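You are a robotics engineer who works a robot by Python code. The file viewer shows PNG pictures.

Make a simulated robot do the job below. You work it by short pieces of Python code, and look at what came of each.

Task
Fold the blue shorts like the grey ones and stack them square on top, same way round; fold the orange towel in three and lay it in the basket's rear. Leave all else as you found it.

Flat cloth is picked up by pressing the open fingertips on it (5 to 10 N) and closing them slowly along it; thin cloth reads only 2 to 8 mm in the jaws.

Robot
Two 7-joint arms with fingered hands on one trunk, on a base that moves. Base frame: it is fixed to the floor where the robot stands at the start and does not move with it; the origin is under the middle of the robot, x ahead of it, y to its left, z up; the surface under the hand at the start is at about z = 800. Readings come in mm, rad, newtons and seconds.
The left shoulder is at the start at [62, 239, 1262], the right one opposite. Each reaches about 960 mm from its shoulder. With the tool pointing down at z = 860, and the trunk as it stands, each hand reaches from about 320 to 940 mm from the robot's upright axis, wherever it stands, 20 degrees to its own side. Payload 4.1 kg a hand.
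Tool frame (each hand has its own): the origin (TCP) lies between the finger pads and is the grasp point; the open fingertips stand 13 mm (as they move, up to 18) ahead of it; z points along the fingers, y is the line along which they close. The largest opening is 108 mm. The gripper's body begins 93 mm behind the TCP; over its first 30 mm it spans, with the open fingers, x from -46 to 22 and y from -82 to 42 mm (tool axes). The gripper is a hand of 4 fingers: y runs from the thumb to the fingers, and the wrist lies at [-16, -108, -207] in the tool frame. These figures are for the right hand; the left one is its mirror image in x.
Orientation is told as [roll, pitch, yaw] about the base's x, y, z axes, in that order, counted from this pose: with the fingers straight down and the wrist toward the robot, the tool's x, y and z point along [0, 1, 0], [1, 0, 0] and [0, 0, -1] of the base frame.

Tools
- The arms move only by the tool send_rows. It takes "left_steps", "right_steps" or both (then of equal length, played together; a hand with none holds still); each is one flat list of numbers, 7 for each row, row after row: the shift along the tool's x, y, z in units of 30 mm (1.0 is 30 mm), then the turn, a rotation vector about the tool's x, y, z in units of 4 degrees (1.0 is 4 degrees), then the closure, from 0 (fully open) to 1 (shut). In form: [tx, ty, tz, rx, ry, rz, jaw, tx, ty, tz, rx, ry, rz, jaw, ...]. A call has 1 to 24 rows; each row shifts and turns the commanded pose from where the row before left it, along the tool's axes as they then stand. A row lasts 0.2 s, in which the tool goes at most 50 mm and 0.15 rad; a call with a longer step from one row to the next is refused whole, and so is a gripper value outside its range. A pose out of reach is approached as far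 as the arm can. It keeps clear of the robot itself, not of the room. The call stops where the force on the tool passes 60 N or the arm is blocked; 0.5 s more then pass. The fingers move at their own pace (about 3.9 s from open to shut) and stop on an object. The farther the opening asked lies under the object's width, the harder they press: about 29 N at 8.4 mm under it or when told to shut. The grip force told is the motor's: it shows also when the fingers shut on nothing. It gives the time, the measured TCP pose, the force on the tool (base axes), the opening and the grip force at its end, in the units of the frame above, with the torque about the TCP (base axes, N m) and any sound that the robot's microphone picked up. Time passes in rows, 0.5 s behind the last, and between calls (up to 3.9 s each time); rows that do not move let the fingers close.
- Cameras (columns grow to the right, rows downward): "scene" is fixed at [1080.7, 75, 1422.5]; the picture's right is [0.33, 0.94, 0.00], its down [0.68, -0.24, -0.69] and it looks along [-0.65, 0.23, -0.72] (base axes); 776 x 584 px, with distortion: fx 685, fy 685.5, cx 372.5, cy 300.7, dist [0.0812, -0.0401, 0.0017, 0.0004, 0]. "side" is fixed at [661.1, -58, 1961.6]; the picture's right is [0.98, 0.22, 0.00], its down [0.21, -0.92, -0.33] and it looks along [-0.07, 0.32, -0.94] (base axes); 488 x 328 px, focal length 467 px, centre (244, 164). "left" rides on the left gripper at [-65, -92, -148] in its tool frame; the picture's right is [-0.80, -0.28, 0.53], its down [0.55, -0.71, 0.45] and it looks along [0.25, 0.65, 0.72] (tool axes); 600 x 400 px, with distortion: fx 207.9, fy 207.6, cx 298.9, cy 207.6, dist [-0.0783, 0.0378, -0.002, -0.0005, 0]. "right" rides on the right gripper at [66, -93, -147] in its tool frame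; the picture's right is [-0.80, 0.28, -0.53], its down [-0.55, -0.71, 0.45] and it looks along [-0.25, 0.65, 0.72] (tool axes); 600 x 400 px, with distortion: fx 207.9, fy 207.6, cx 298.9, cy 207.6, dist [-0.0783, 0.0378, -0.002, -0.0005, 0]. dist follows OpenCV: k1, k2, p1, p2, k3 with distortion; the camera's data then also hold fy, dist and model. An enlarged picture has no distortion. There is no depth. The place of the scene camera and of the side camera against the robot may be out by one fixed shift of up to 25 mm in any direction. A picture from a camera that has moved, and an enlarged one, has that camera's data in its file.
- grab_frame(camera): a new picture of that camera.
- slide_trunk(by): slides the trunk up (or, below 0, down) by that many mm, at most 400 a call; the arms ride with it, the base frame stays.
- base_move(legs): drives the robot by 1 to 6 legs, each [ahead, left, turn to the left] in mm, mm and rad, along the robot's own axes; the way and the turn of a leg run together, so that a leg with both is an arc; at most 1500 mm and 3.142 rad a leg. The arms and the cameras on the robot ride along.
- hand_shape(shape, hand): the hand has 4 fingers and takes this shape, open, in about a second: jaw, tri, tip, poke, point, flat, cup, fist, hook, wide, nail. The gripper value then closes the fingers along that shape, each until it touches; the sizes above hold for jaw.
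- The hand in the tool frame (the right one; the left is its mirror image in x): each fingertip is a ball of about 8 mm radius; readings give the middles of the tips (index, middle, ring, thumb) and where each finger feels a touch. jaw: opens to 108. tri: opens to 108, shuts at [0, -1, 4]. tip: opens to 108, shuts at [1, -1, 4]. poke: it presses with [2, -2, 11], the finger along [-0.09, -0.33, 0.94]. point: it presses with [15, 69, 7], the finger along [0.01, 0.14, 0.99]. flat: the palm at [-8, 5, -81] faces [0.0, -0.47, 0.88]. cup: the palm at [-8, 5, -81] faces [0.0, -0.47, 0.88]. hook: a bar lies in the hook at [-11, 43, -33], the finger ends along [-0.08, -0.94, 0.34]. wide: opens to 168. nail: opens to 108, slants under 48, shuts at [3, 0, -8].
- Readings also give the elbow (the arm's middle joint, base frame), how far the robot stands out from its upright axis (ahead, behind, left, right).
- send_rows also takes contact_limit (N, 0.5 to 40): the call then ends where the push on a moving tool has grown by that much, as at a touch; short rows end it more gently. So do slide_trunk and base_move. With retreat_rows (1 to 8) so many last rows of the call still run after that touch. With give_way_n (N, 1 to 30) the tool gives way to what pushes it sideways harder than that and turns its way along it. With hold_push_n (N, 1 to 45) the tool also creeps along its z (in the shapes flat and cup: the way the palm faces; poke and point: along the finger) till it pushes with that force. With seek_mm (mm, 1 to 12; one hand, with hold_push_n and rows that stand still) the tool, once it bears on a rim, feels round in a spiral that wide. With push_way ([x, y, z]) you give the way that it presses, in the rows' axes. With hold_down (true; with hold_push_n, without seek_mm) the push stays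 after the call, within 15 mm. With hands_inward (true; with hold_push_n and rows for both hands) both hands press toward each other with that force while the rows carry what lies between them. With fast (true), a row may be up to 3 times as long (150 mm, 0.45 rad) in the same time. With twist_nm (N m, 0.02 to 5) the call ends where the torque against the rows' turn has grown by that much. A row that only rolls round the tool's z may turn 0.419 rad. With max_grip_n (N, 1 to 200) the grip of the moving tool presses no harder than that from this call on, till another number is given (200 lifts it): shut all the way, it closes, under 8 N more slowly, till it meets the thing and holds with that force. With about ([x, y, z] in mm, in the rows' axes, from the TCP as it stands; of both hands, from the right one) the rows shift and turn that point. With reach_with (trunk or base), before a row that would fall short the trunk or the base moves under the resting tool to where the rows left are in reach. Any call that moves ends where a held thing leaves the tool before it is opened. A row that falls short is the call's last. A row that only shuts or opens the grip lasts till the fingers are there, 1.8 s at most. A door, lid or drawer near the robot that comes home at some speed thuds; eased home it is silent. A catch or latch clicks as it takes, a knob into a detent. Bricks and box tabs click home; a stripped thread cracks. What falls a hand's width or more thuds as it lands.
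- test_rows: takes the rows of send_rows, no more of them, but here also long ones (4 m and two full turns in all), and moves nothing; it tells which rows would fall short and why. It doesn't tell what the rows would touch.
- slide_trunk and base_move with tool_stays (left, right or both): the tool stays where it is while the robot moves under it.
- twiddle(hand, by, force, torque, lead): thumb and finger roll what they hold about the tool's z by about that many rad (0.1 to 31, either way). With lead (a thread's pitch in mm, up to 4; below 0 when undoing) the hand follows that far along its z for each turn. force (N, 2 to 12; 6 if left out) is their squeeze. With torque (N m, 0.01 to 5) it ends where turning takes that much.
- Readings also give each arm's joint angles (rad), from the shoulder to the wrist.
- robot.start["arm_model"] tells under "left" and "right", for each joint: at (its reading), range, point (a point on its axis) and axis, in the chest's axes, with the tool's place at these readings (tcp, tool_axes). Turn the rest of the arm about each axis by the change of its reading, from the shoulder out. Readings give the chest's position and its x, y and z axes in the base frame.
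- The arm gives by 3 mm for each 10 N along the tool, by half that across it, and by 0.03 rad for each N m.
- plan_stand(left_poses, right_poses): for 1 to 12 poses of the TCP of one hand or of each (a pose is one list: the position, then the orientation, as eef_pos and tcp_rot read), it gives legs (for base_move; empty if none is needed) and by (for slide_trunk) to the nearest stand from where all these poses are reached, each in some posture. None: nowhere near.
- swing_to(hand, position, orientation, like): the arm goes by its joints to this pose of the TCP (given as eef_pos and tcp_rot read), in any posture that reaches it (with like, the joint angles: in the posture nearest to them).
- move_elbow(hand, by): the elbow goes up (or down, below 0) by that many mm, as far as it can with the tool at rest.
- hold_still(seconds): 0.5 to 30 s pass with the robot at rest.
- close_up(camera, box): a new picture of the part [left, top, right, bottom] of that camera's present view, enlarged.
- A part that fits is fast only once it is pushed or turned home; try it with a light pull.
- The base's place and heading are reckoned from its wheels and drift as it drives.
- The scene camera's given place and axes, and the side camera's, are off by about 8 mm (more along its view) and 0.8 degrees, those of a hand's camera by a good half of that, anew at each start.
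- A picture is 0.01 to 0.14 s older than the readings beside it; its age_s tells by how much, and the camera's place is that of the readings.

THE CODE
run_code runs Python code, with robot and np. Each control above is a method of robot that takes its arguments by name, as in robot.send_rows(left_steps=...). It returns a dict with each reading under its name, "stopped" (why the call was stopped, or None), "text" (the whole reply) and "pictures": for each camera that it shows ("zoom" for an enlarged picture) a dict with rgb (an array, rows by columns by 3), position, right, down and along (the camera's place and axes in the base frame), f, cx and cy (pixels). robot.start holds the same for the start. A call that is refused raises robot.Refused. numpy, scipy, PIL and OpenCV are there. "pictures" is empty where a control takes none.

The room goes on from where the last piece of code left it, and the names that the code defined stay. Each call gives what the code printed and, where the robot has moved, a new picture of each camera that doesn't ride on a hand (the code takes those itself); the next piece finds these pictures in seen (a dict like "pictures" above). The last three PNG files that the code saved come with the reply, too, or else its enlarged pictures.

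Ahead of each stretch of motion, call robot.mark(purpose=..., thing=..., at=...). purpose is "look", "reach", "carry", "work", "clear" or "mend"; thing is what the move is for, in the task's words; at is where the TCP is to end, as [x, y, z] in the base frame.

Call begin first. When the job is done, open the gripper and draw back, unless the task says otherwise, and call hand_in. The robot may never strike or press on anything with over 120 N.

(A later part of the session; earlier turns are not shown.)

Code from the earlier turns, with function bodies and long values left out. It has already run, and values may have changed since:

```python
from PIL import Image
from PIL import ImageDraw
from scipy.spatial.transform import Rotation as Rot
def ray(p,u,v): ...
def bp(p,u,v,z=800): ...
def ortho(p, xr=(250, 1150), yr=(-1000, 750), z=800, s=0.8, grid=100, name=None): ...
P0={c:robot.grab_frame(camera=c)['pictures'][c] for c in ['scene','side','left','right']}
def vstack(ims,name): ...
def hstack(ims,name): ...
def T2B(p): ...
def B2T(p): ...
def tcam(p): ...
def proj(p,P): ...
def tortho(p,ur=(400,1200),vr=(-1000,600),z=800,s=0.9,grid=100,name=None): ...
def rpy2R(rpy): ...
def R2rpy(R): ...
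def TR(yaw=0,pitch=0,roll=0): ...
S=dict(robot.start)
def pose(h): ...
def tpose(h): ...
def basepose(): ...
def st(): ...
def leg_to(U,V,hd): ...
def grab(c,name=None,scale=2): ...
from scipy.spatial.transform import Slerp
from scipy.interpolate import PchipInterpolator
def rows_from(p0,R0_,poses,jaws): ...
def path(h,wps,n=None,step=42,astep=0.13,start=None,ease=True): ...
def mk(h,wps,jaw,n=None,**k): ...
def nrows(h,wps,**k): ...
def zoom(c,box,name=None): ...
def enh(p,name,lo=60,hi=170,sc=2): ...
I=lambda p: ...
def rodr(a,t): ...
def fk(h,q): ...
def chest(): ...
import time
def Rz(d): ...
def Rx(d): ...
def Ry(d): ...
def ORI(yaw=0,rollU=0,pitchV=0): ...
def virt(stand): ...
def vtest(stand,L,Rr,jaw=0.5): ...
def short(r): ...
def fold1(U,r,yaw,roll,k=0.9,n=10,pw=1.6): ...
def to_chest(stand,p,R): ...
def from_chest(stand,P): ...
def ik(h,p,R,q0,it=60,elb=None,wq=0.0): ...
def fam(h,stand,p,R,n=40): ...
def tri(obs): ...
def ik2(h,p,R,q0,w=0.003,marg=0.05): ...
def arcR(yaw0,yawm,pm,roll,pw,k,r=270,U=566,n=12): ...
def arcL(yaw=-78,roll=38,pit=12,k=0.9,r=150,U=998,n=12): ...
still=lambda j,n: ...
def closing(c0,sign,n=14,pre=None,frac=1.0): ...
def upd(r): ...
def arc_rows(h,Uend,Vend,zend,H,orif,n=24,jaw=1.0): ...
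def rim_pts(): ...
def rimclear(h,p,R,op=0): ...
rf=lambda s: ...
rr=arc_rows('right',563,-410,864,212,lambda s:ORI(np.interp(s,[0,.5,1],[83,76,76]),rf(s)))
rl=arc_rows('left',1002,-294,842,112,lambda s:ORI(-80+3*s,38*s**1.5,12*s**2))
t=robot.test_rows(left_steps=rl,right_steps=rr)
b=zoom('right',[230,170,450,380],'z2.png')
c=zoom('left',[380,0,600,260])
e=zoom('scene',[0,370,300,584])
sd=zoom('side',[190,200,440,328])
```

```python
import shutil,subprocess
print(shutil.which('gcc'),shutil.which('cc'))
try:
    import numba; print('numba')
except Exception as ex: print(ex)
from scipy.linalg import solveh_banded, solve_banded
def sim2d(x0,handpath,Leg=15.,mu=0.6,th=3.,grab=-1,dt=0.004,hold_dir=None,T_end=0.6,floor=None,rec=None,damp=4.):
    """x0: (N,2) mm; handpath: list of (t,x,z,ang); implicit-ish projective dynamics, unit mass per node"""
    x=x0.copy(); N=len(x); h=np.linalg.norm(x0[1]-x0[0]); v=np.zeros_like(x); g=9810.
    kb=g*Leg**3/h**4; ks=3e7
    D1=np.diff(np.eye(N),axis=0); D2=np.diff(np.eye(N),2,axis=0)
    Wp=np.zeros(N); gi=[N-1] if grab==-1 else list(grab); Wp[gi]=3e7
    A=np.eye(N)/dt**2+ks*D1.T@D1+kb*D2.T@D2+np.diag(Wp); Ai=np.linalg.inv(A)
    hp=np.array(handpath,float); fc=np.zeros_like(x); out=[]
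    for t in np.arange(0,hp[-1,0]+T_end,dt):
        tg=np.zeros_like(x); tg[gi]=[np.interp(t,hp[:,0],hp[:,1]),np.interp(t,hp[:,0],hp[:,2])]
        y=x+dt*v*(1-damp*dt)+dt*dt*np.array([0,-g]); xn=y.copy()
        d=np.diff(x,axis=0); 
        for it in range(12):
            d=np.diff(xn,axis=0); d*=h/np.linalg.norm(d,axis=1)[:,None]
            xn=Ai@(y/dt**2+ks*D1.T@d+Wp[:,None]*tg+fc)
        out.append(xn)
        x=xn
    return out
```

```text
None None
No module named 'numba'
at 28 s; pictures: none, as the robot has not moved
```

```python
def qs(x0,targets,grab,Leg=15.,mu=0.7,th=3.,floor0=None,visc=0.02,its=25):
    """quasi-static heavy strip; targets: list of arrays (len(grab),2) or None (released)"""
    x=x0.copy(); N=len(x); h=H_; kb=Leg**3/h**4; ks=30.; kc=3.; kp=30.
    D2=np.diff(np.eye(N),2,axis=0); KB=np.kron(kb*D2.T@D2,np.eye(2)); out=[]; fn=np.where(x[:,1]<1,1.,0.); ar=np.arange(N)
    for tg in targets:
        xp=x.copy(); zf=np.zeros(N) if floor0 is None else floor0(x[:,0])
        for i in range(6,N):
            a=x[:i-4,0];b=x[1:i-3,0]; m=(np.minimum(a,b)<=x[i,0])&(np.maximum(a,b)>=x[i,0])&(np.abs(a-b)>0.8*h)
            if m.any():
                zz=(x[:i-4,1][m]+x[1:i-3,1][m])/2; zz=zz[(zz<x[i,1]+1)&(zz<zf[i]+4*th)]
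                if len(zz): zf[i]=max(zf[i],zz.max()+th)
        eps=0.05
        def E(x):
            d=np.linalg.norm(np.diff(x,axis=0),axis=1)-h; u=x[:,0]-xp[:,0]
            e=.5*ks*d@d+.5*x.ravel()@KB@x.ravel()+x[:,1].sum()+.5*kc*(np.minimum(x[:,1]-zf,0)**2).sum()+mu*fn@np.sqrt(u*u+eps**2)+.5*visc*((x-xp)**2).sum()*0.1
            if tg is not None: e+=.5*kp*((x[grab]-tg)**2).sum()
            return e
        for it in range(its):
            d=np.diff(x,axis=0); l=np.linalg.norm(d,axis=1); t=d/l[:,None]; T=ks*(l-h)
            G=(KB@x.ravel()).reshape(N,2); G[1:]+=T[:,None]*t; G[:-1]-=T[:,None]*t; G[:,1]+=1
            pen=np.minimum(x[:,1]-zf,0); G[:,1]+=kc*pen; u=x[:,0]-xp[:,0]; sq=np.sqrt(u*u+eps**2); G[:,0]+=mu*fn*u/sq; G+=visc*0.1*(x-xp)
            Hm=KB.copy().reshape(N,2,N,2); tt=t[:,:,None]*t[:,None,:]; B=ks*tt+np.maximum(T/l,0)[:,None,None]*(np.eye(2)-tt)
            i=ar[:-1]; Hm[i,:,i,:]+=B; Hm[i+1,:,i+1,:]+=B; Hm[i,:,i+1,:]-=B; Hm[i+1,:,i,:]-=B
            Hm[ar,1,ar,1]+=kc*(pen<0)+visc*.1; Hm[ar,0,ar,0]+=mu*fn/sq+visc*.1
            if tg is not None:
                G[grab]+=kp*(x[grab]-tg); Hm[grab,0,grab,0]+=kp; Hm[grab,1,grab,1]+=kp
            dx=-np.linalg.solve(Hm.reshape(2*N,2*N),G.ravel()).reshape(N,2); e0=E(x); s=1
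            while E(x+s*dx)>e0 and s>1e-4: s*=.5
            x=x+s*dx
            if np.abs(s*dx).max()<0.01: break
        fn=-kc*np.minimum(x[:,1]-zf,0); out.append(x.copy())
    return out
def dens(P,step=3.):
    P=np.array(P,float); s=np.r_[0,np.cumsum(np.linalg.norm(np.diff(P[:,:2],axis=0),axis=1)+1e-6)]; t=np.arange(0,s[-1]+step,step)
    return np.stack([np.interp(t,s,P[:,k]) for k in range(P.shape[1])],1)
def draw(states,name=None,xr=(-400,400),zr=(-10,330),s=1.5):
    I_=Image.new('RGB',(int((xr[1]-xr[0])*s),int((zr[1]-zr[0])*s)),'white'); d=ImageDraw.Draw(I_)
    for gx in range(int(xr[0]),int(xr[1]),50): d.line([((gx-xr[0])*s,0),((gx-xr[0])*s,I_.height)],fill=(230,230,230)); d.text(((gx-xr[0])*s,0),str(gx),fill='black')
    for k,x in enumerate(states):
        c=int(255*k/max(1,len(states)-1)); d.line([((a-xr[0])*s,(zr[1]-b)*s) for a,b in x],fill=(c,0,255-c),width=2)
    if name: I_.save(name)
    return I_
H_=8.
# x to the right (=-V), centre seam at 0; node 0 = right edge, last = pinch
def strip(Lb,Lf): 
    n0=int(round(Lb/H_)); n1=int(round(Lf/H_)); return np.stack([np.arange(n0,-n1-1,-1)*H_,np.zeros(n0+n1+1)],1),n0
t0=time.time(); ims=[]
for Leg in (10,16,24):
    x0,n0=strip(320,288)
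    s_=np.linspace(0,1,60); arc=np.stack([-257.5*np.cos(np.pi*s_)-2,12+49*s_+212*np.sin(np.pi*s_)],1)
    P=dens(np.vstack([[[-288,0]],arc]),4)
    o=qs(x0,[p[None] for p in P],[len(x0)-1],Leg=Leg)
    x=o[-1]; k=n0+12
    print(Leg,'apex',x[:,0].min().round(1),'offset',(x[k,0]-12*H_).round(1),'loop h',x[n0-6:n0+10,1].max().round(1),time.time()-t0)
    ims.append(draw(o[::20]+[o[-1]],s=1.0))
vstack(ims,'s.png')
```

```text
10 apex 2.3 offset 4.3 loop h 2.3 0.9492359161376953
16 apex 2.5 offset 4.2 loop h 2.4 2.051177740097046
24 apex 19.3 offset 25.6 loop h 15.5 3.40539813041687
at 28 s; pictures: s.png
```

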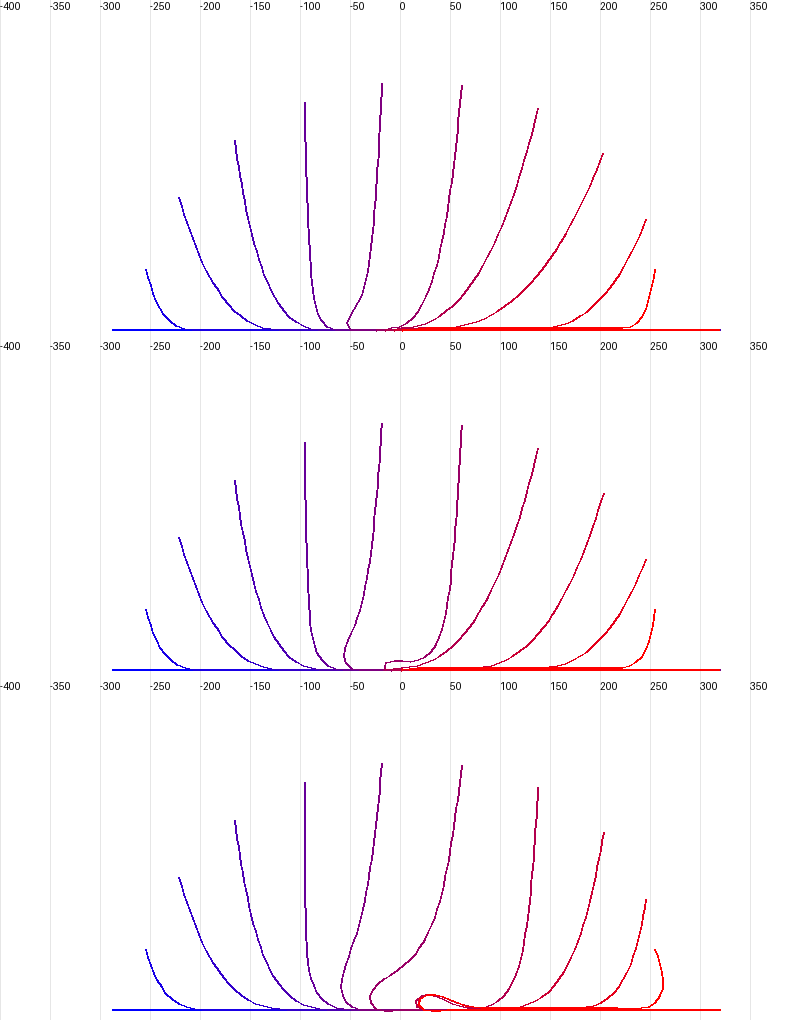

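```python
ims=[]
for Leg in (24,27):
    x0,n0=strip(320,288)
    o=qs(x0,[p[None] for p in dens(np.vstack([[[-288,0]],arc]),4)],[len(x0)-1],Leg=Leg); xs=o[-1]; k=n0+12
    print('Leg',Leg,'now offset',(xs[k,0]-96).round(1),'apex',xs[:,0].min().round(1))
    for nm,P in {'A':[[255,61],[150,190],[60,262],[20,275],[60,205],[150,130],[230,75],[272,55]],
              'B':[[255,61],[150,190],[60,262],[0,280],[20,230],[130,130],[230,70],[272,55]],
              'C':[[255,61],[150,190],[80,250],[50,255],[70,180],[150,115],[230,70],[272,55]],
              'D':[[255,61],[150,190],[60,262],[0,280],[50,235],[150,150],[230,85],[272,55]]}.items():
        o=qs(xs,[p[None] for p in dens(P,4)],[len(x0)-1],Leg=Leg); x=o[-1]
        print(nm,'offsets',[round(q[k,0]-96) for q in o[-40::8]],(x[k,0]-96).round(1),'apex',x[:,0].min().round(1),'bottom shift',(x[0,0]-320).round(1))
        if Leg==24: ims.append(draw(o[::12]+[o[-1]],s=1.0,xr=(-150,400)))
hstack(ims[:2],'s.png');hstack(ims[2:],'s2.png')
```

```text
Leg 24 now offset 25.6 apex 19.3
A offsets [-57, -57, -53, -41, -24] -8.4 apex 2.9 bottom shift 0.1
B offsets [-69, -69, -61, -47, -28] -8.4 apex 2.9 bottom shift 0.1
C offsets [-65, -65, -62, -47, -27] -8.6 apex 2.8 bottom shift 0.1
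D offsets [-36, -36, -35, -32, -20] -8.4 apex 2.9 bottom shift 0.1
Leg 27 now offset 28.9 apex 21.9
A offsets [-54, -54, -52, -41, -24] -8.0 apex 4.0 bottom shift 0.2
B offsets [-69, -69, -60, -46, -28] -8.0 apex 4.0 bottom shift 0.2
C offsets [-72, -71, -61, -46, -26] -8.1 apex 3.9 bottom shift 0.1
D offsets [-34, -33, -33, -31, -19] -8.0 apex 4.0 bottom shift 0.2
at 28 s; pictures: s.png, s2.png
```

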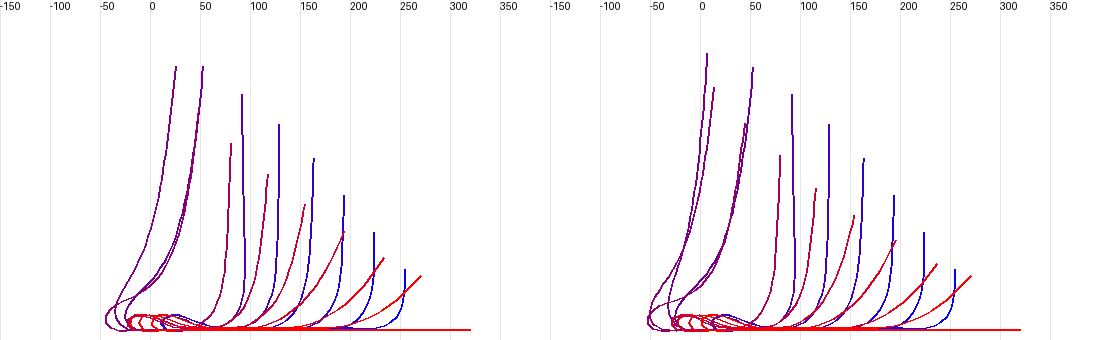

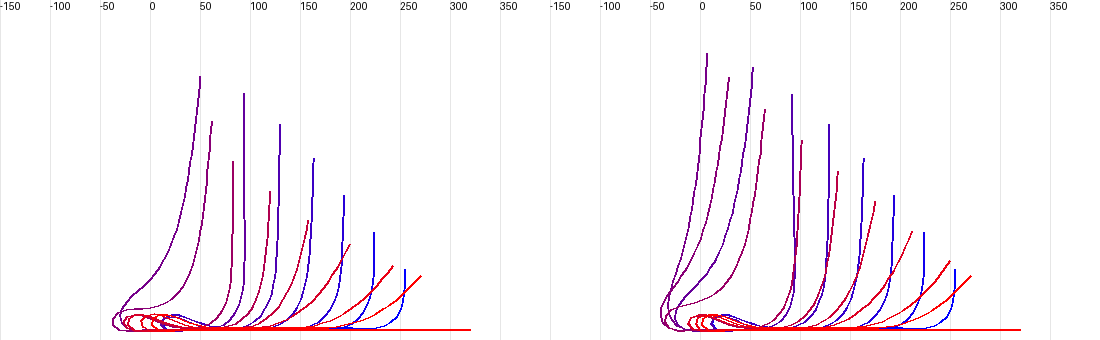

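```python
for Leg in (22,27):
    x0,n0=strip(320,288)
    xs=qs(x0,[p[None] for p in dens(np.vstack([[[-288,0]],arc]),4)],[len(x0)-1],Leg=Leg)[-1]; k=n0+12
    for nm,P in {'E':[[255,61],[165,175],[95,240],[80,235],[120,175],[190,115],[250,65]],
              'F':[[255,61],[165,175],[80,252],[65,245],[120,175],[190,115],[250,65]],
              'G':[[255,61],[165,175],[110,222],[95,215],[130,165],[190,115],[250,65]]}.items():
        o=qs(xs,[p[None] for p in dens(P,4)],[len(x0)-1],Leg=Leg); x=o[-1]
        print(Leg,nm,'offsets',[round(q[k,0]-96) for q in o[-32::8]],(x[k,0]-96).round(1),'apex',x[:,0].min().round(1))
wr=[([562,-325,975],ORI(76,36)),([563,-245,1046],ORI(76,33)),([563,-228,1040],ORI(76,31)),([562,-275,976],ORI(76,28)),([561,-345,916],ORI(74,24)),([560,-408,864],ORI(70,20))]
wl=[([1002,-250,903],ORI(-78,32,9)),([1002,-205,944],ORI(-78,26,6)),([1002,-195,941],ORI(-78,26,6)),([1002,-222,905],ORI(-78,30,8)),([1001,-262,870],ORI(-78,34,10)),([1000,-296,842],ORI(-77,38,12))]
def sync_rows(wl,wr,counts,jl=1.0,jr=None):
    "waypoints for both hands reached together after counts[i] rows each"
    out=[]; s=np.r_[0,np.cumsum(counts)]; tt=np.arange(1,s[-1]+1)
    for h,W,j in (('left',wl,jl),('right',wr,jl if jr is None else jr)):
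        if W is None: out.append(None); continue
        p0,Q0=pose(h); f=PchipInterpolator(s,np.array([p0]+[T2B(w[0]) for w in W])); sl=Slerp(s,Rot.from_matrix(np.array([Q0]+[w[1] for w in W])))
        js=np.interp(tt,s,j) if hasattr(j,'__len__') else [j]*len(tt)
        out.append(rows_from(p0,Q0,[(f(t),sl(t).as_matrix()) for t in tt],js))
    return out
def both(rl,rr):
    kw={}
    if rl is not None: kw['left_steps']=rl
    if rr is not None: kw['right_steps']=rr
    return kw
def mx(rl,rr):
    return [(round(np.linalg.norm(A[:,:3],axis=1).max()*30),round(np.linalg.norm(A[:,3:6],axis=1).max()*4,1)) for A in [np.array(r).reshape(-1,7) for r in (rl,rr) if r is not None]]
rl,rr=sync_rows(wl,wr,[5,4,2,4,4,5]); print(mx(rl,rr),short(robot.test_rows(**both(rl,rr))))
```

```text
22 E offsets [11, 11, 11, 11] 11.2 apex 11.2
22 F offsets [9, 9, 9, 9] 9.2 apex 10.6
22 G offsets [12, 11, 11, 11] 11.3 apex 11.3
27 E offsets [-23, -23, -23, -23] -22.8 apex -3.6
27 F offsets [-25, -25, -25, -25] -23.6 apex -3.9
27 G offsets [9, 9, 9, 9] 9.1 apex 12.3
[(18, np.float64(1.7)), (32, np.float64(1.1))] every row is in reach
at 28 s; pictures: scene, side
```

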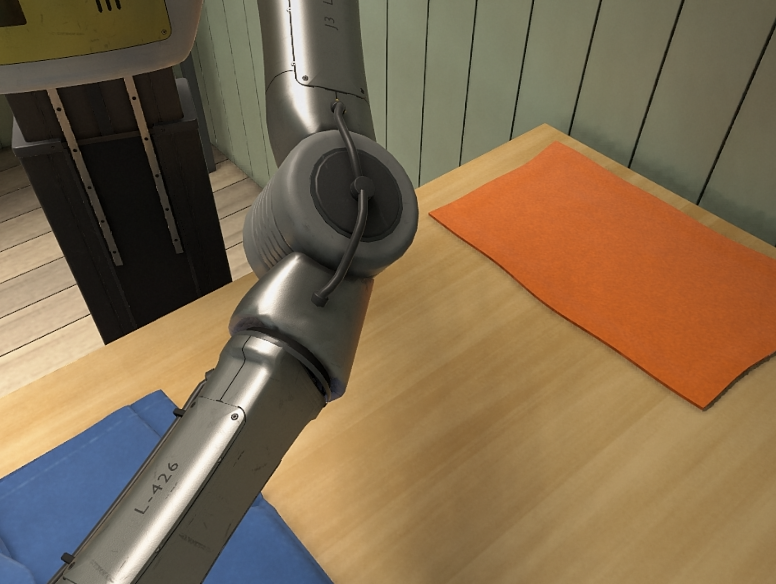

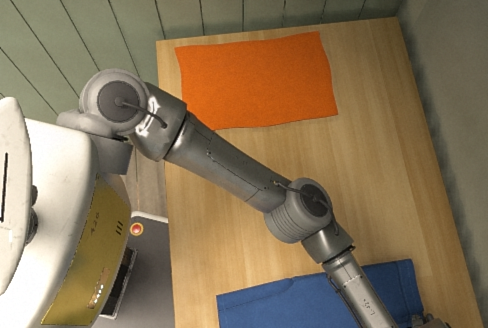

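```python
rl,rr=sync_rows([wl[0],([1002,-198,946],ORI(-78,26,6))],[wr[0],([563,-230,1048],ORI(76,31))],[5,5])
robot.mark(purpose='mend',thing='blue shorts: top leg lies too far right',at=T2B([563,-230,1048]).tolist())
r=upd(robot.send_rows(**both(rl,rr))); st()
P6={c:grab(c) for c in ['left','right']}
hstack([I(P6['left']),I(P6['right'])],'h.png')
sd=zoom('side',[190,200,440,328]); 
tortho(sd,ur=(500,1100),vr=(-400,-50),z=803,s=1.6,grid=50,name='o.png')
```

```text
t 31.7 stopped None base (array([266.6, -95.9]), np.float64(-20.29)) chest z 1259.9 out [790.0, 290.0, 410.0, 520.0]
left [1003.  -195.   944.7] [ 12.1  24.2 -74.1] F [-0.4  1.5 -2.3] open 1.0 grip 28.6 elbow [ 767.   74. 1085.] q [0.946, 0.443, -0.658, 1.435, 0.794, -1.635, -0.239]
right [ 563.5 -225.4 1046.9] [  8.4 -29.6  73.9] F [-1.3 -0.5 -0.5] open 0.0 grip 29.1 elbow [ 474. -639. 1414.] q [1.822, 1.038, -2.082, 2.299, -2.374, -0.347, -2.407]
at 32 s; pictures: scene, side, h.png, o.png
```

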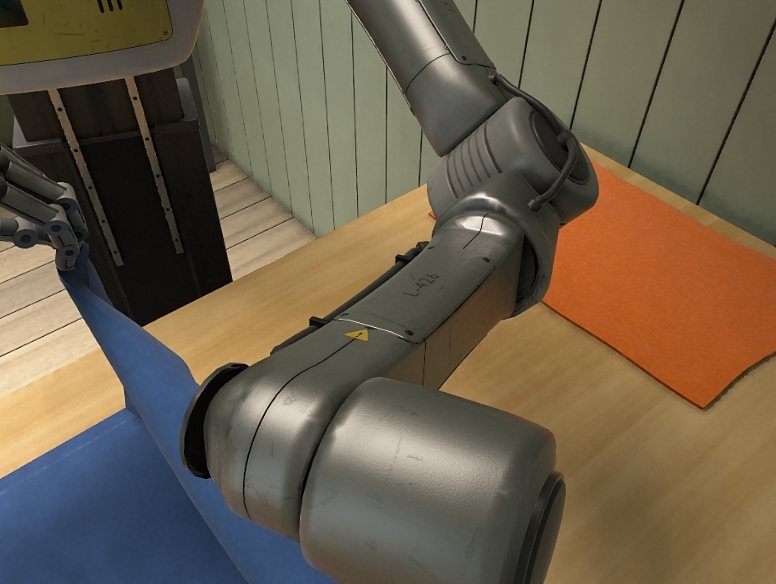

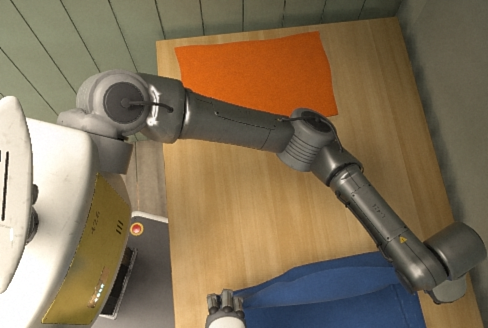

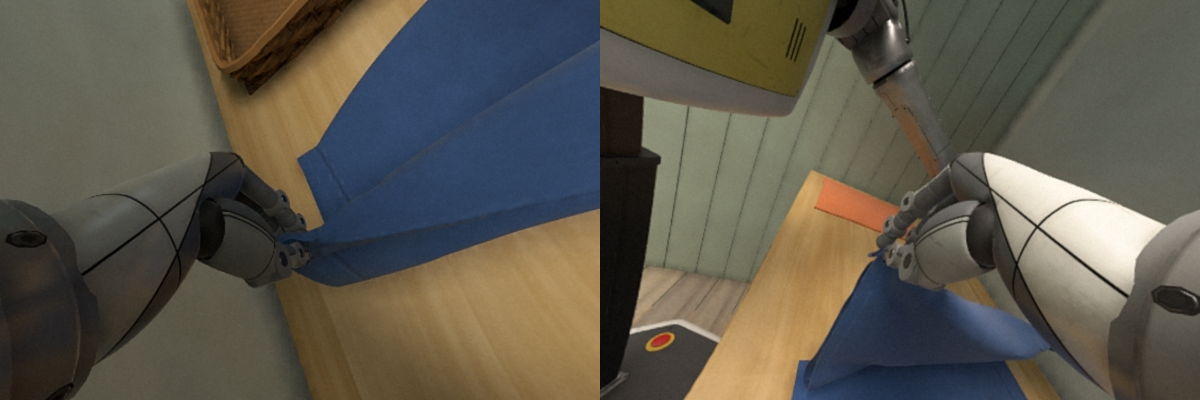

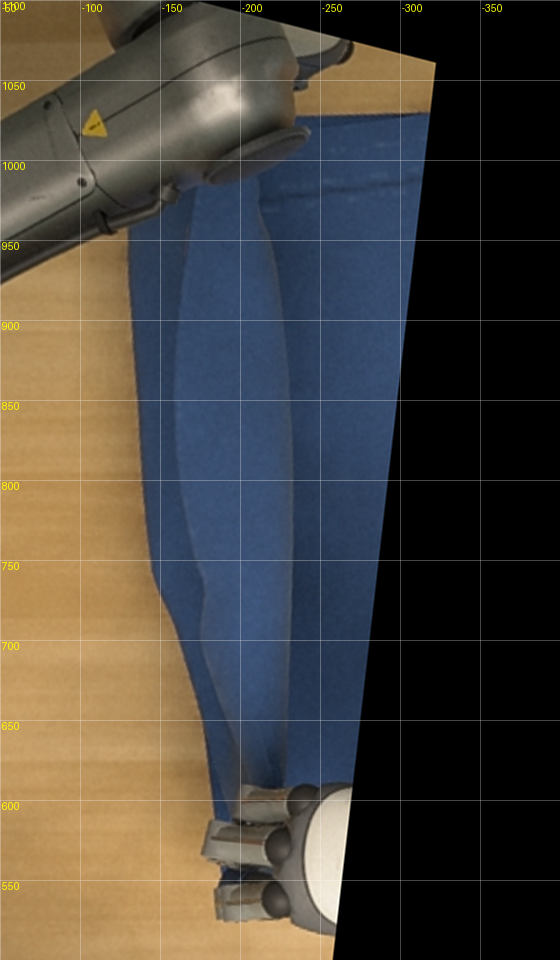

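```python
a=zoom('scene',[30,230,260,480],'z1.png'); b=zoom('right',[160,290,330,400],'z2.png')
print(a['position'],b['position'],B2T(b['position']))
```

```text
[1080.7   75.  1422.5] [ 571.2 -187.7 1133.6] [ 477.69951309 -365.10807331 1133.6       ]
at 32 s; pictures: z1.png, z2.png
```

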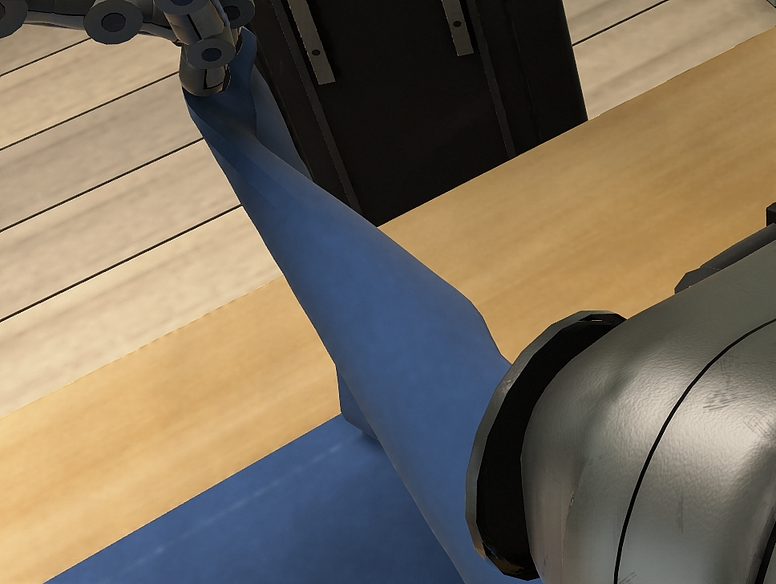

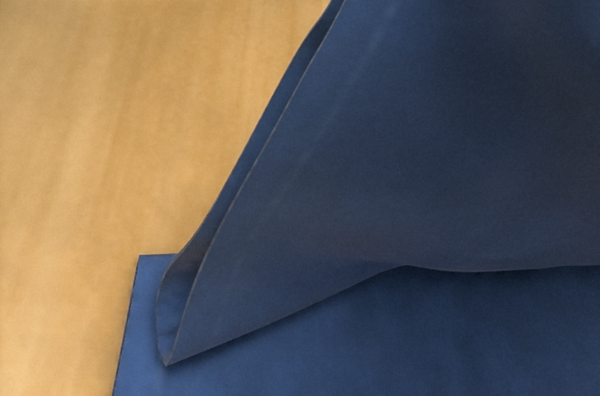

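```python
print([B2T(bp(b,u,v,z)).round(1) for u,v,z in [(139,255,803),(167,366,804),(167,366,815)]])
print([B2T(bp(a,u,v,z)).round(1) for u,v,z in [(374,438,804),(341,412,804)]])
print(tri([(a,374,438),(b,167,366)]))
for U in (548,560):
    out=[]
    for u,v in [(167,366),(180,320),(205,255),(250,170),(300,80),(345,0)]:
        d=B2T(ray(b,u,v)); o=B2T(b['position']); out.append((o+d*(U-o[0])/d[0]).round()[1:].tolist())
    print(U,out)
```

```text
[array([ 546.7, -200.9,  803. ]), array([ 563.9, -236.1,  804. ]), array([ 561.1, -240.4,  815. ])]
[array([ 561.8, -216.8,  804. ]), array([ 538.9, -222.5,  804. ])]
(array([ 563.3, -225.2,  800.4]), [9.2, 9.2])
548 [[-260.0, 865.0], [-252.0, 872.0], [-243.0, 889.0], [-237.0, 923.0], [-233.0, 959.0], [-230.0, 989.0]]
560 [[-242.0, 819.0], [-232.0, 827.0], [-222.0, 847.0], [-215.0, 887.0], [-210.0, 930.0], [-207.0, 965.0]]
at 32 s; pictures: none, as the robot has not moved
```

```python
rl,rr=sync_rows([([1002,-183,950],ORI(-78,25,6))],[([561,-190,1070],ORI(76,31))],[4])
t=robot.test_rows(**both(rl,rr)); print(short(t))
if 'every row' in t['text']:
    robot.mark(purpose='mend',thing='blue shorts: top leg lies too far right',at=T2B([561,-190,1070]).tolist())
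    r=upd(robot.send_rows(**both(rl,rr))); st()
    a=zoom('scene',[30,200,290,480],'z1.png'); b=zoom('right',[140,270,340,400],'z2.png')
```

```text
every row is in reach
t 33.9 stopped None base (array([266.6, -95.9]), np.float64(-20.29)) chest z 1259.9 out [790.0, 290.0, 430.0, 510.0]
left [1001.9 -183.5  950.7] [ 11.9  22.6 -74.2] F [-0.3  2.5 -0.9] open 1.0 grip 29.3 elbow [ 766.   89. 1082.] q [0.92, 0.473, -0.628, 1.489, 0.806, -1.639, -0.237]
right [ 561.3 -190.2 1069.6] [  8.3 -29.9  73.5] F [-0.5 -1.1 -1.2] open 0.0 grip 29.1 elbow [ 486. -634. 1410.] q [1.803, 1.009, -1.953, 2.342, -2.272, -0.234, -2.426]
at 35 s; pictures: scene, side, z1.png, z2.png
```

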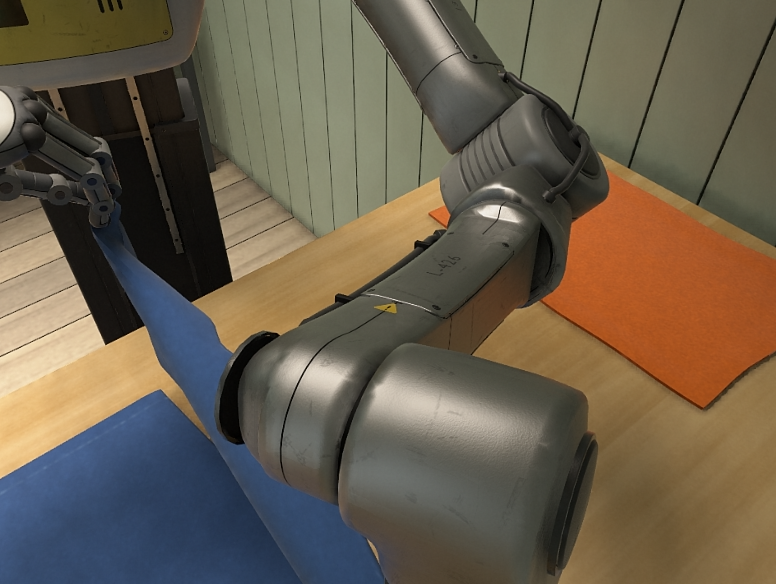

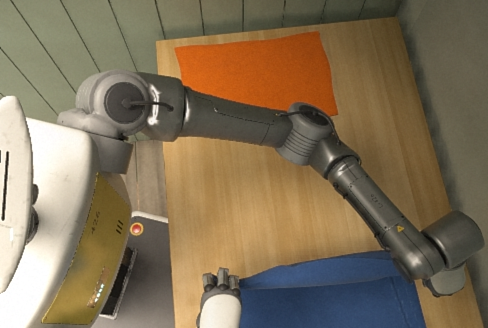

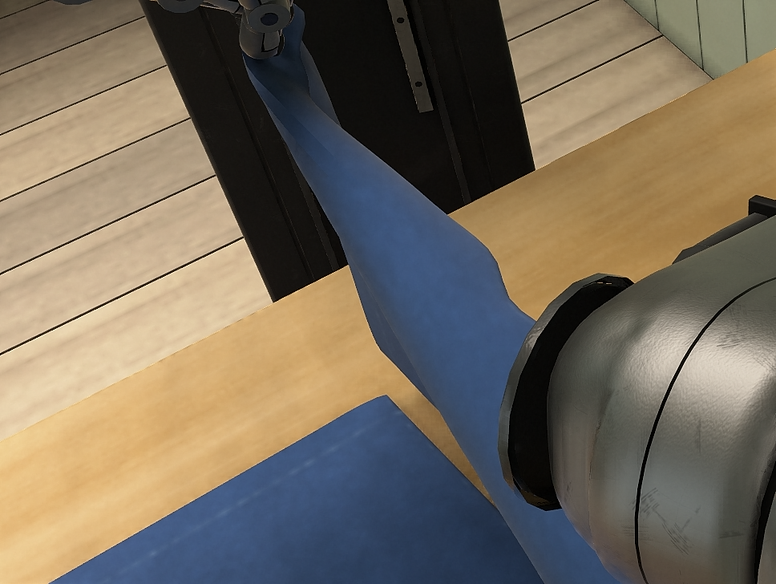

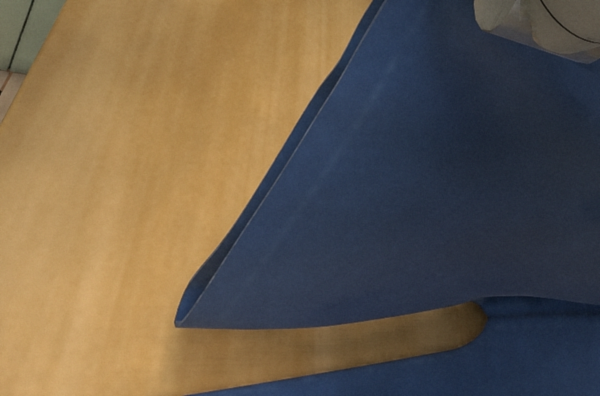

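```python
print(tri([(a,382,350),(b,177,326)]), B2T(bp(a,386,396,803)),B2T(bp(b,186,396,803)))
for z in (810,820,830,840): print(z,B2T(bp(a,382,350,z)).round(),B2T(bp(b,177,326,z)).round())
```

```text
(array([ 545.6, -183.3,  839.2]), [5.8, 5.8]) [ 541.05600954 -183.37805262  803.        ] [ 563.86244399 -199.02029662  803.        ]
810 [ 517. -172.  810.] [ 553. -177.  810.]
820 [ 526. -174.  820.] [ 551. -181.  820.]
830 [ 535. -176.  830.] [ 548. -185.  830.]
840 [ 543. -178.  840.] [ 546. -190.  840.]
at 35 s; pictures: none, as the robot has not moved
```

```python
wr=[([561,-199,1037],ORI(76,31)),([561,-240,1015],ORI(76,31)),([561,-293,968],ORI(76,31)),([561,-347,913],ORI(76,31)),([561,-396,862],ORI(76,30))]
wl=[([1001,-189,932],ORI(-78,26,6)),([1001,-210,913],ORI(-78,29,7)),([1001,-238,886],ORI(-78,32,9)),([1001,-266,860],ORI(-78,35,11)),([1001,-291,838],ORI(-77,38,12))]
rl,rr=sync_rows(wl,wr,[3,3,4,4,5]); t=robot.test_rows(**both(rl,rr)); print(mx(rl,rr),short(t),rimclear('right',*wr[-1]))
if 'every row' in t['text']:
    robot.mark(purpose='work',thing='blue shorts: fold leg on leg',at=T2B(wr[-1][0]).tolist())
    r=upd(robot.send_rows(**both(rl,rr))); st()
    P7={c:grab(c) for c in ['left','right']}
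    hstack([I(P7['left']),I(P7['right'])],'h.png')
    sd=zoom('side',[190,200,440,328]); 
    tortho(sd,ur=(500,1100),vr=(-400,-50),z=803,s=1.6,grid=50,name='o.png')
```

```text
[(10, np.float64(1.1)), (20, np.float64(0.2))] every row is in reach (np.float64(23.1), 3)
t 40.0 stopped None base (array([266.6, -95.9]), np.float64(-20.29)) chest z 1260.0 out [820.0, 290.0, 310.0, 570.0]
left [1000.5 -290.7  837.7] [ 23.7  32.8 -66.1] F [-0.8  2.4 -2. ] open 0.3 grip 29.0 elbow [ 730.  -62. 1090.] q [1.075, 0.112, -0.93, 0.841, 0.588, -1.382, -0.183]
right [ 561.4 -395.7  862. ] [  7.7 -29.2  74.2] F [-0.4 -1.2 -0.5] open 0.0 grip 28.5 elbow [ 455. -679. 1299.] q [1.456, 1.056, -2.279, 1.815, -2.717, -0.771, -2.506]
at 41 s; pictures: scene, side, h.png, o.png
```

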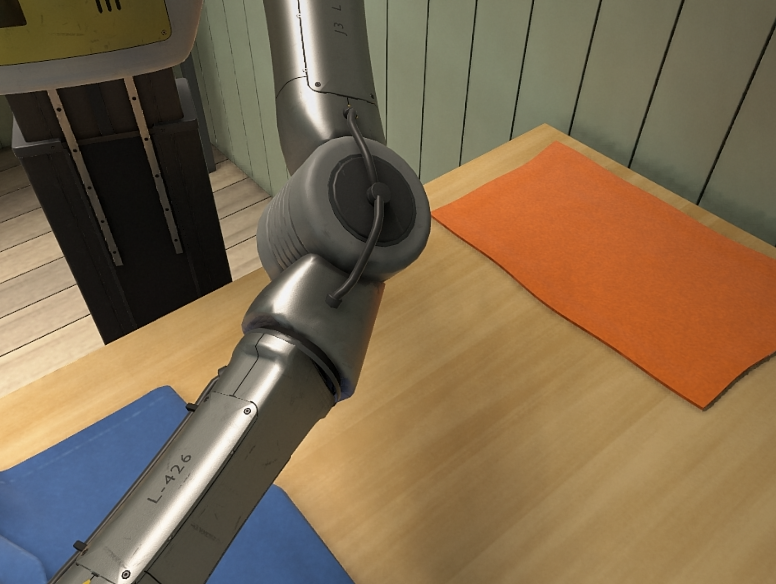

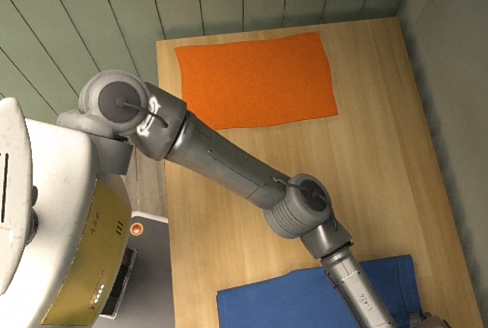

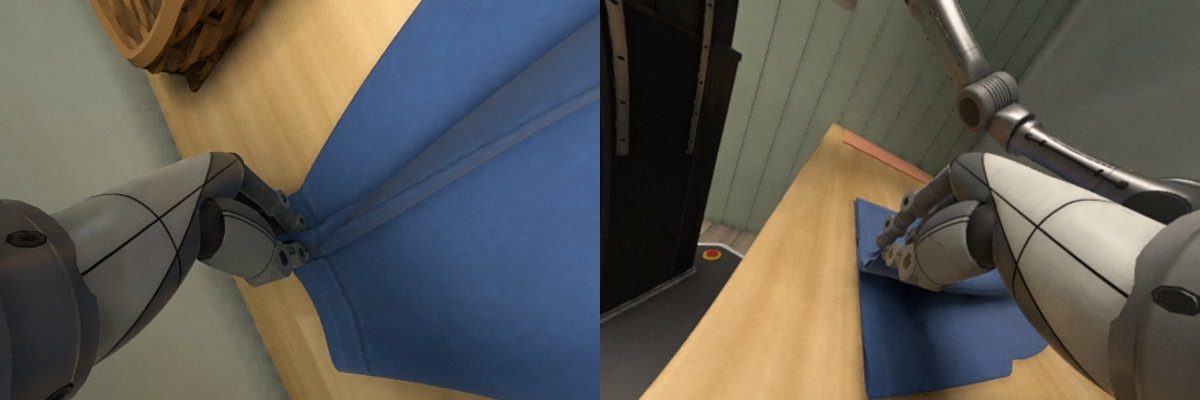

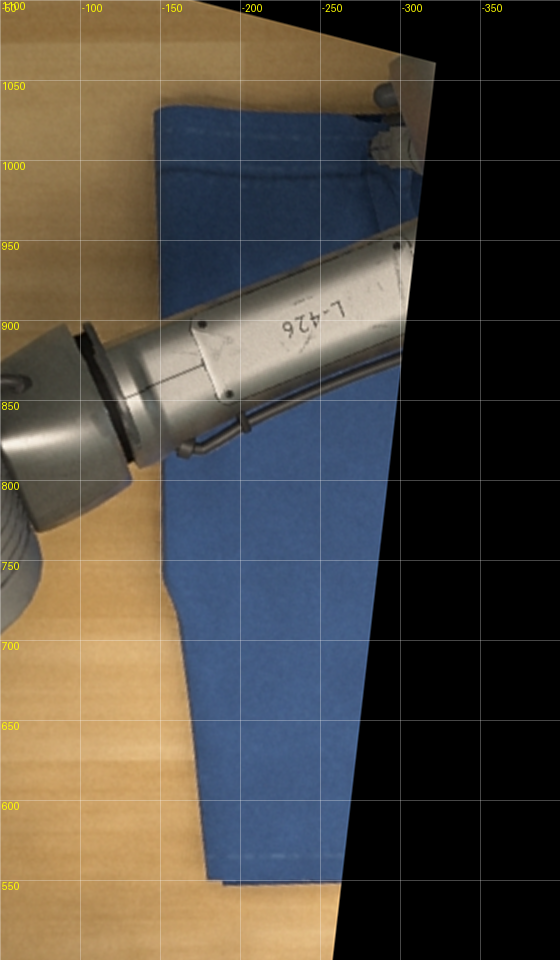

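```python
wr=[([561,-417,864],ORI(76,29)),([561,-434,879],ORI(74,26)),([563,-462,935],ORI(68,16))]
wl=[([1001,-305,837],ORI(-77,34,13)),([1000,-326,843],ORI(-76,28,13)),([992,-350,905],ORI(-70,14,10))]
rl,rr=sync_rows(wl,wr,[3,5,6],[1,1,0.74,0.45]); t=robot.test_rows(**both(rl,rr)); print(mx(rl,rr),short(t),[rimclear('right',*w,o) for w,o in zip(wr,(0,28,60))])
if 'every row' in t['text']:
    robot.mark(purpose='clear',thing='blue shorts',at=T2B(wr[-1][0]).tolist())
    r=upd(robot.send_rows(**both(rl,rr))); st()
    P8={c:grab(c) for c in ['left','right']}
    hstack([I(P8['left']),I(P8['right'])],'h.png')
    hstack([tortho(P8['left'],ur=(500,1100),vr=(-550,-50),z=805,s=1.3,grid=50),tortho(P8['right'],ur=(500,1100),vr=(-550,-50),z=805,s=1.3,grid=50)],'o.png')
```

```text
[(16, np.float64(2.5)), (13, np.float64(1.9))] every row is in reach [(np.float64(19.4), 14), (np.float64(26.2), 13), (np.float64(45.3), 0)]
t 43.9 stopped None base (array([266.6, -95.9]), np.float64(-20.29)) chest z 1260.1 out [840.0, 290.0, 320.0, 570.0]
left [ 991.4 -350.2  905.1] [ 14.3   9.7 -67.3] F [-0.3  2.7 -1. ] open 50.1 grip 0.1 elbow [ 740.  -14. 1072.] q [0.99, 0.211, -0.761, 1.206, 0.593, -1.283, -0.021]
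right [ 563.  -461.9  935.4] [  6.1 -14.7  66.9] F [-0.8 -1.9  1.5] open 45.8 grip 0.0 elbow [ 417. -669. 1419.] q [1.866, 1.182, -2.553, 2.0, -2.745, -0.595, -2.309]
at 44 s; pictures: scene, side, h.png, o.png
```

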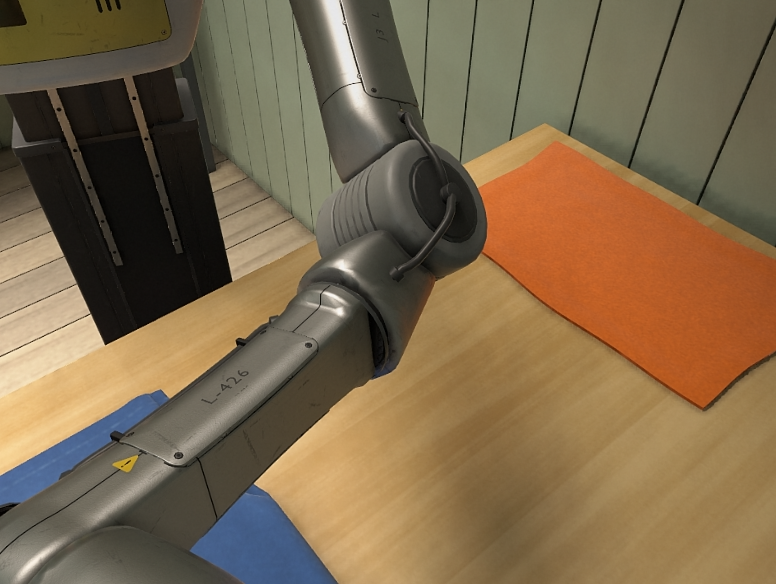

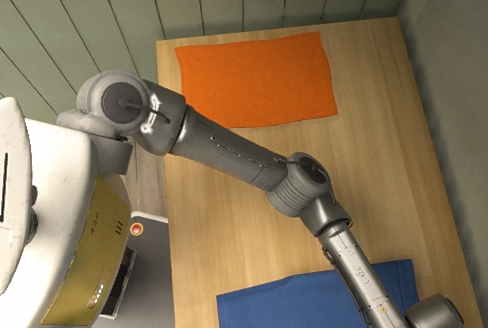

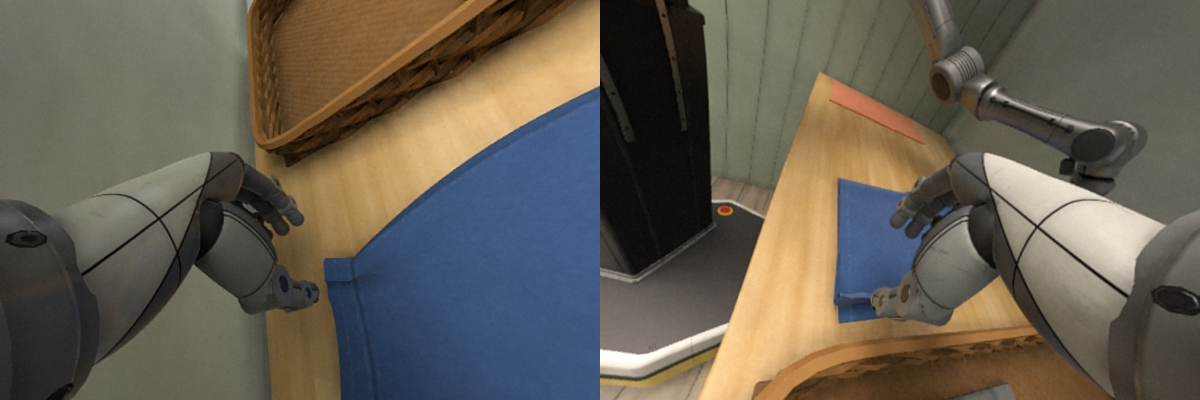

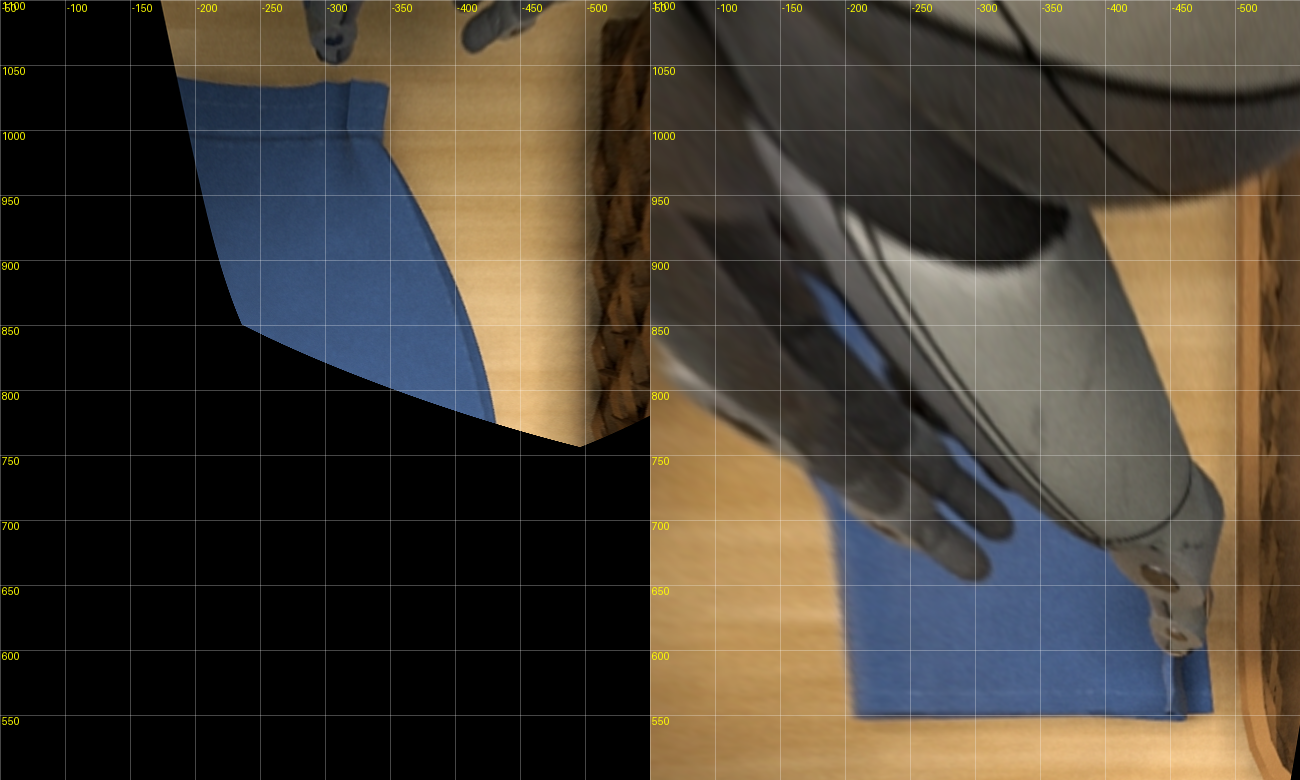

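```python
a=zoom('left',[305,225,405,310],'z1.png'); b=zoom('right',[210,265,310,335],'z2.png')
sd=zoom('side',[190,200,440,328]); 
tortho(sd,ur=(500,1100),vr=(-400,-50),z=803,s=1.6,grid=50,name='o.png')
```

```text
at 44 s; pictures: z1.png, z2.png, o.png
```

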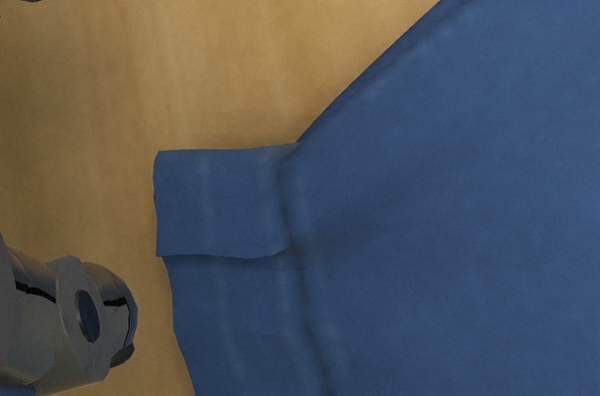

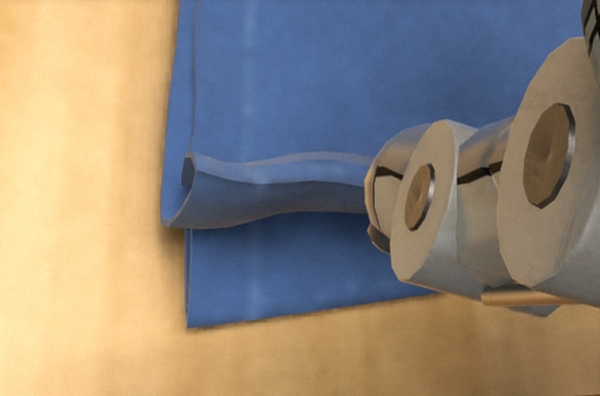

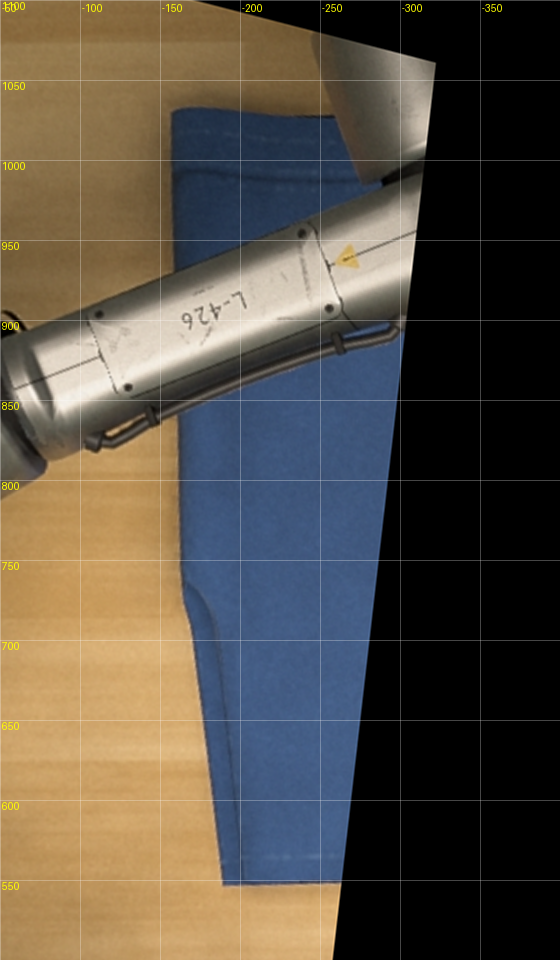

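```python
H_=8.
def fold_hang(Ll,Lw,a=32):
    nl=int(round(Ll/H_)); nw=int(round(Lw/H_)); na=int(round(a/H_))
    s=np.arange(-nl,nw+1)*H_
    x=np.stack([np.sign(s)*4.0,-(np.abs(s)-a)],1); x[nl,1]=a-1
    return x,[nl-na,nl-na+1,nl+na-1,nl+na]
def clampT(U,z,tilt):
    t=np.radians(tilt); dz=np.array([np.sin(t),-np.cos(t)]); dy=np.array([np.cos(t),np.sin(t)]); c=np.array([U,z])
    return np.array([c-4*dy,c-4*dy-8*dz,c+4*dy-8*dz,c+4*dy])
fl=lambda u:np.where((u>517)&(u<787),0.,-6.)
ims=[]
for Leg in (24,32):
  for nm,P in {'a':[[840,290,0],[825,255,0],[730,170,8],[620,75,12],[560,30,12]],
               'b':[[870,290,0],[855,255,0],[750,170,8],[630,80,12],[555,35,12]]}.items():
    x0,gi=fold_hang(200,280); x0=x0+[P[0][0],P[0][1]]
    T=[clampT(*p) for p in dens(P,4)]
    o=qs(x0,T,gi,Leg=Leg,th=6,floor0=fl); x=o[-1]
    o2=qs(x,[None]*25,gi,Leg=Leg,th=6,floor0=fl,visc=0.3); y=o2[-1]
    print(Leg,nm,'held: hem',x[0].round(),'waist',x[-1].round(),' released: hem',y[0].round(),'waist',y[-1].round(),'fold',y[:,0].min().round(),'h',y[:,1].max().round())
    ims.append(draw(o[::18]+[x,y],s=1.3,xr=(480,950),zr=(-15,330)))
hstack(ims[:2],'s.png');hstack(ims[2:],'s2.png')
```

```text
24 a held: hem [721.  -0.] waist [817.  -7.]  released: hem [720.  -0.] waist [816.  -7.] fold 534.0 h 17.0
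24 b held: hem [713.  -0.] waist [810.  -7.]  released: hem [713.  -0.] waist [809.  -6.] fold 527.0 h 17.0
32 a held: hem [721.  -0.] waist [816.  -6.]  released: hem [720.  -0.] waist [816.  -7.] fold 537.0 h 21.0
32 b held: hem [714.  -0.] waist [809.  -6.]  released: hem [713.  -0.] waist [809.  -6.] fold 530.0 h 21.0
at 44 s; pictures: s.png, s2.png
```

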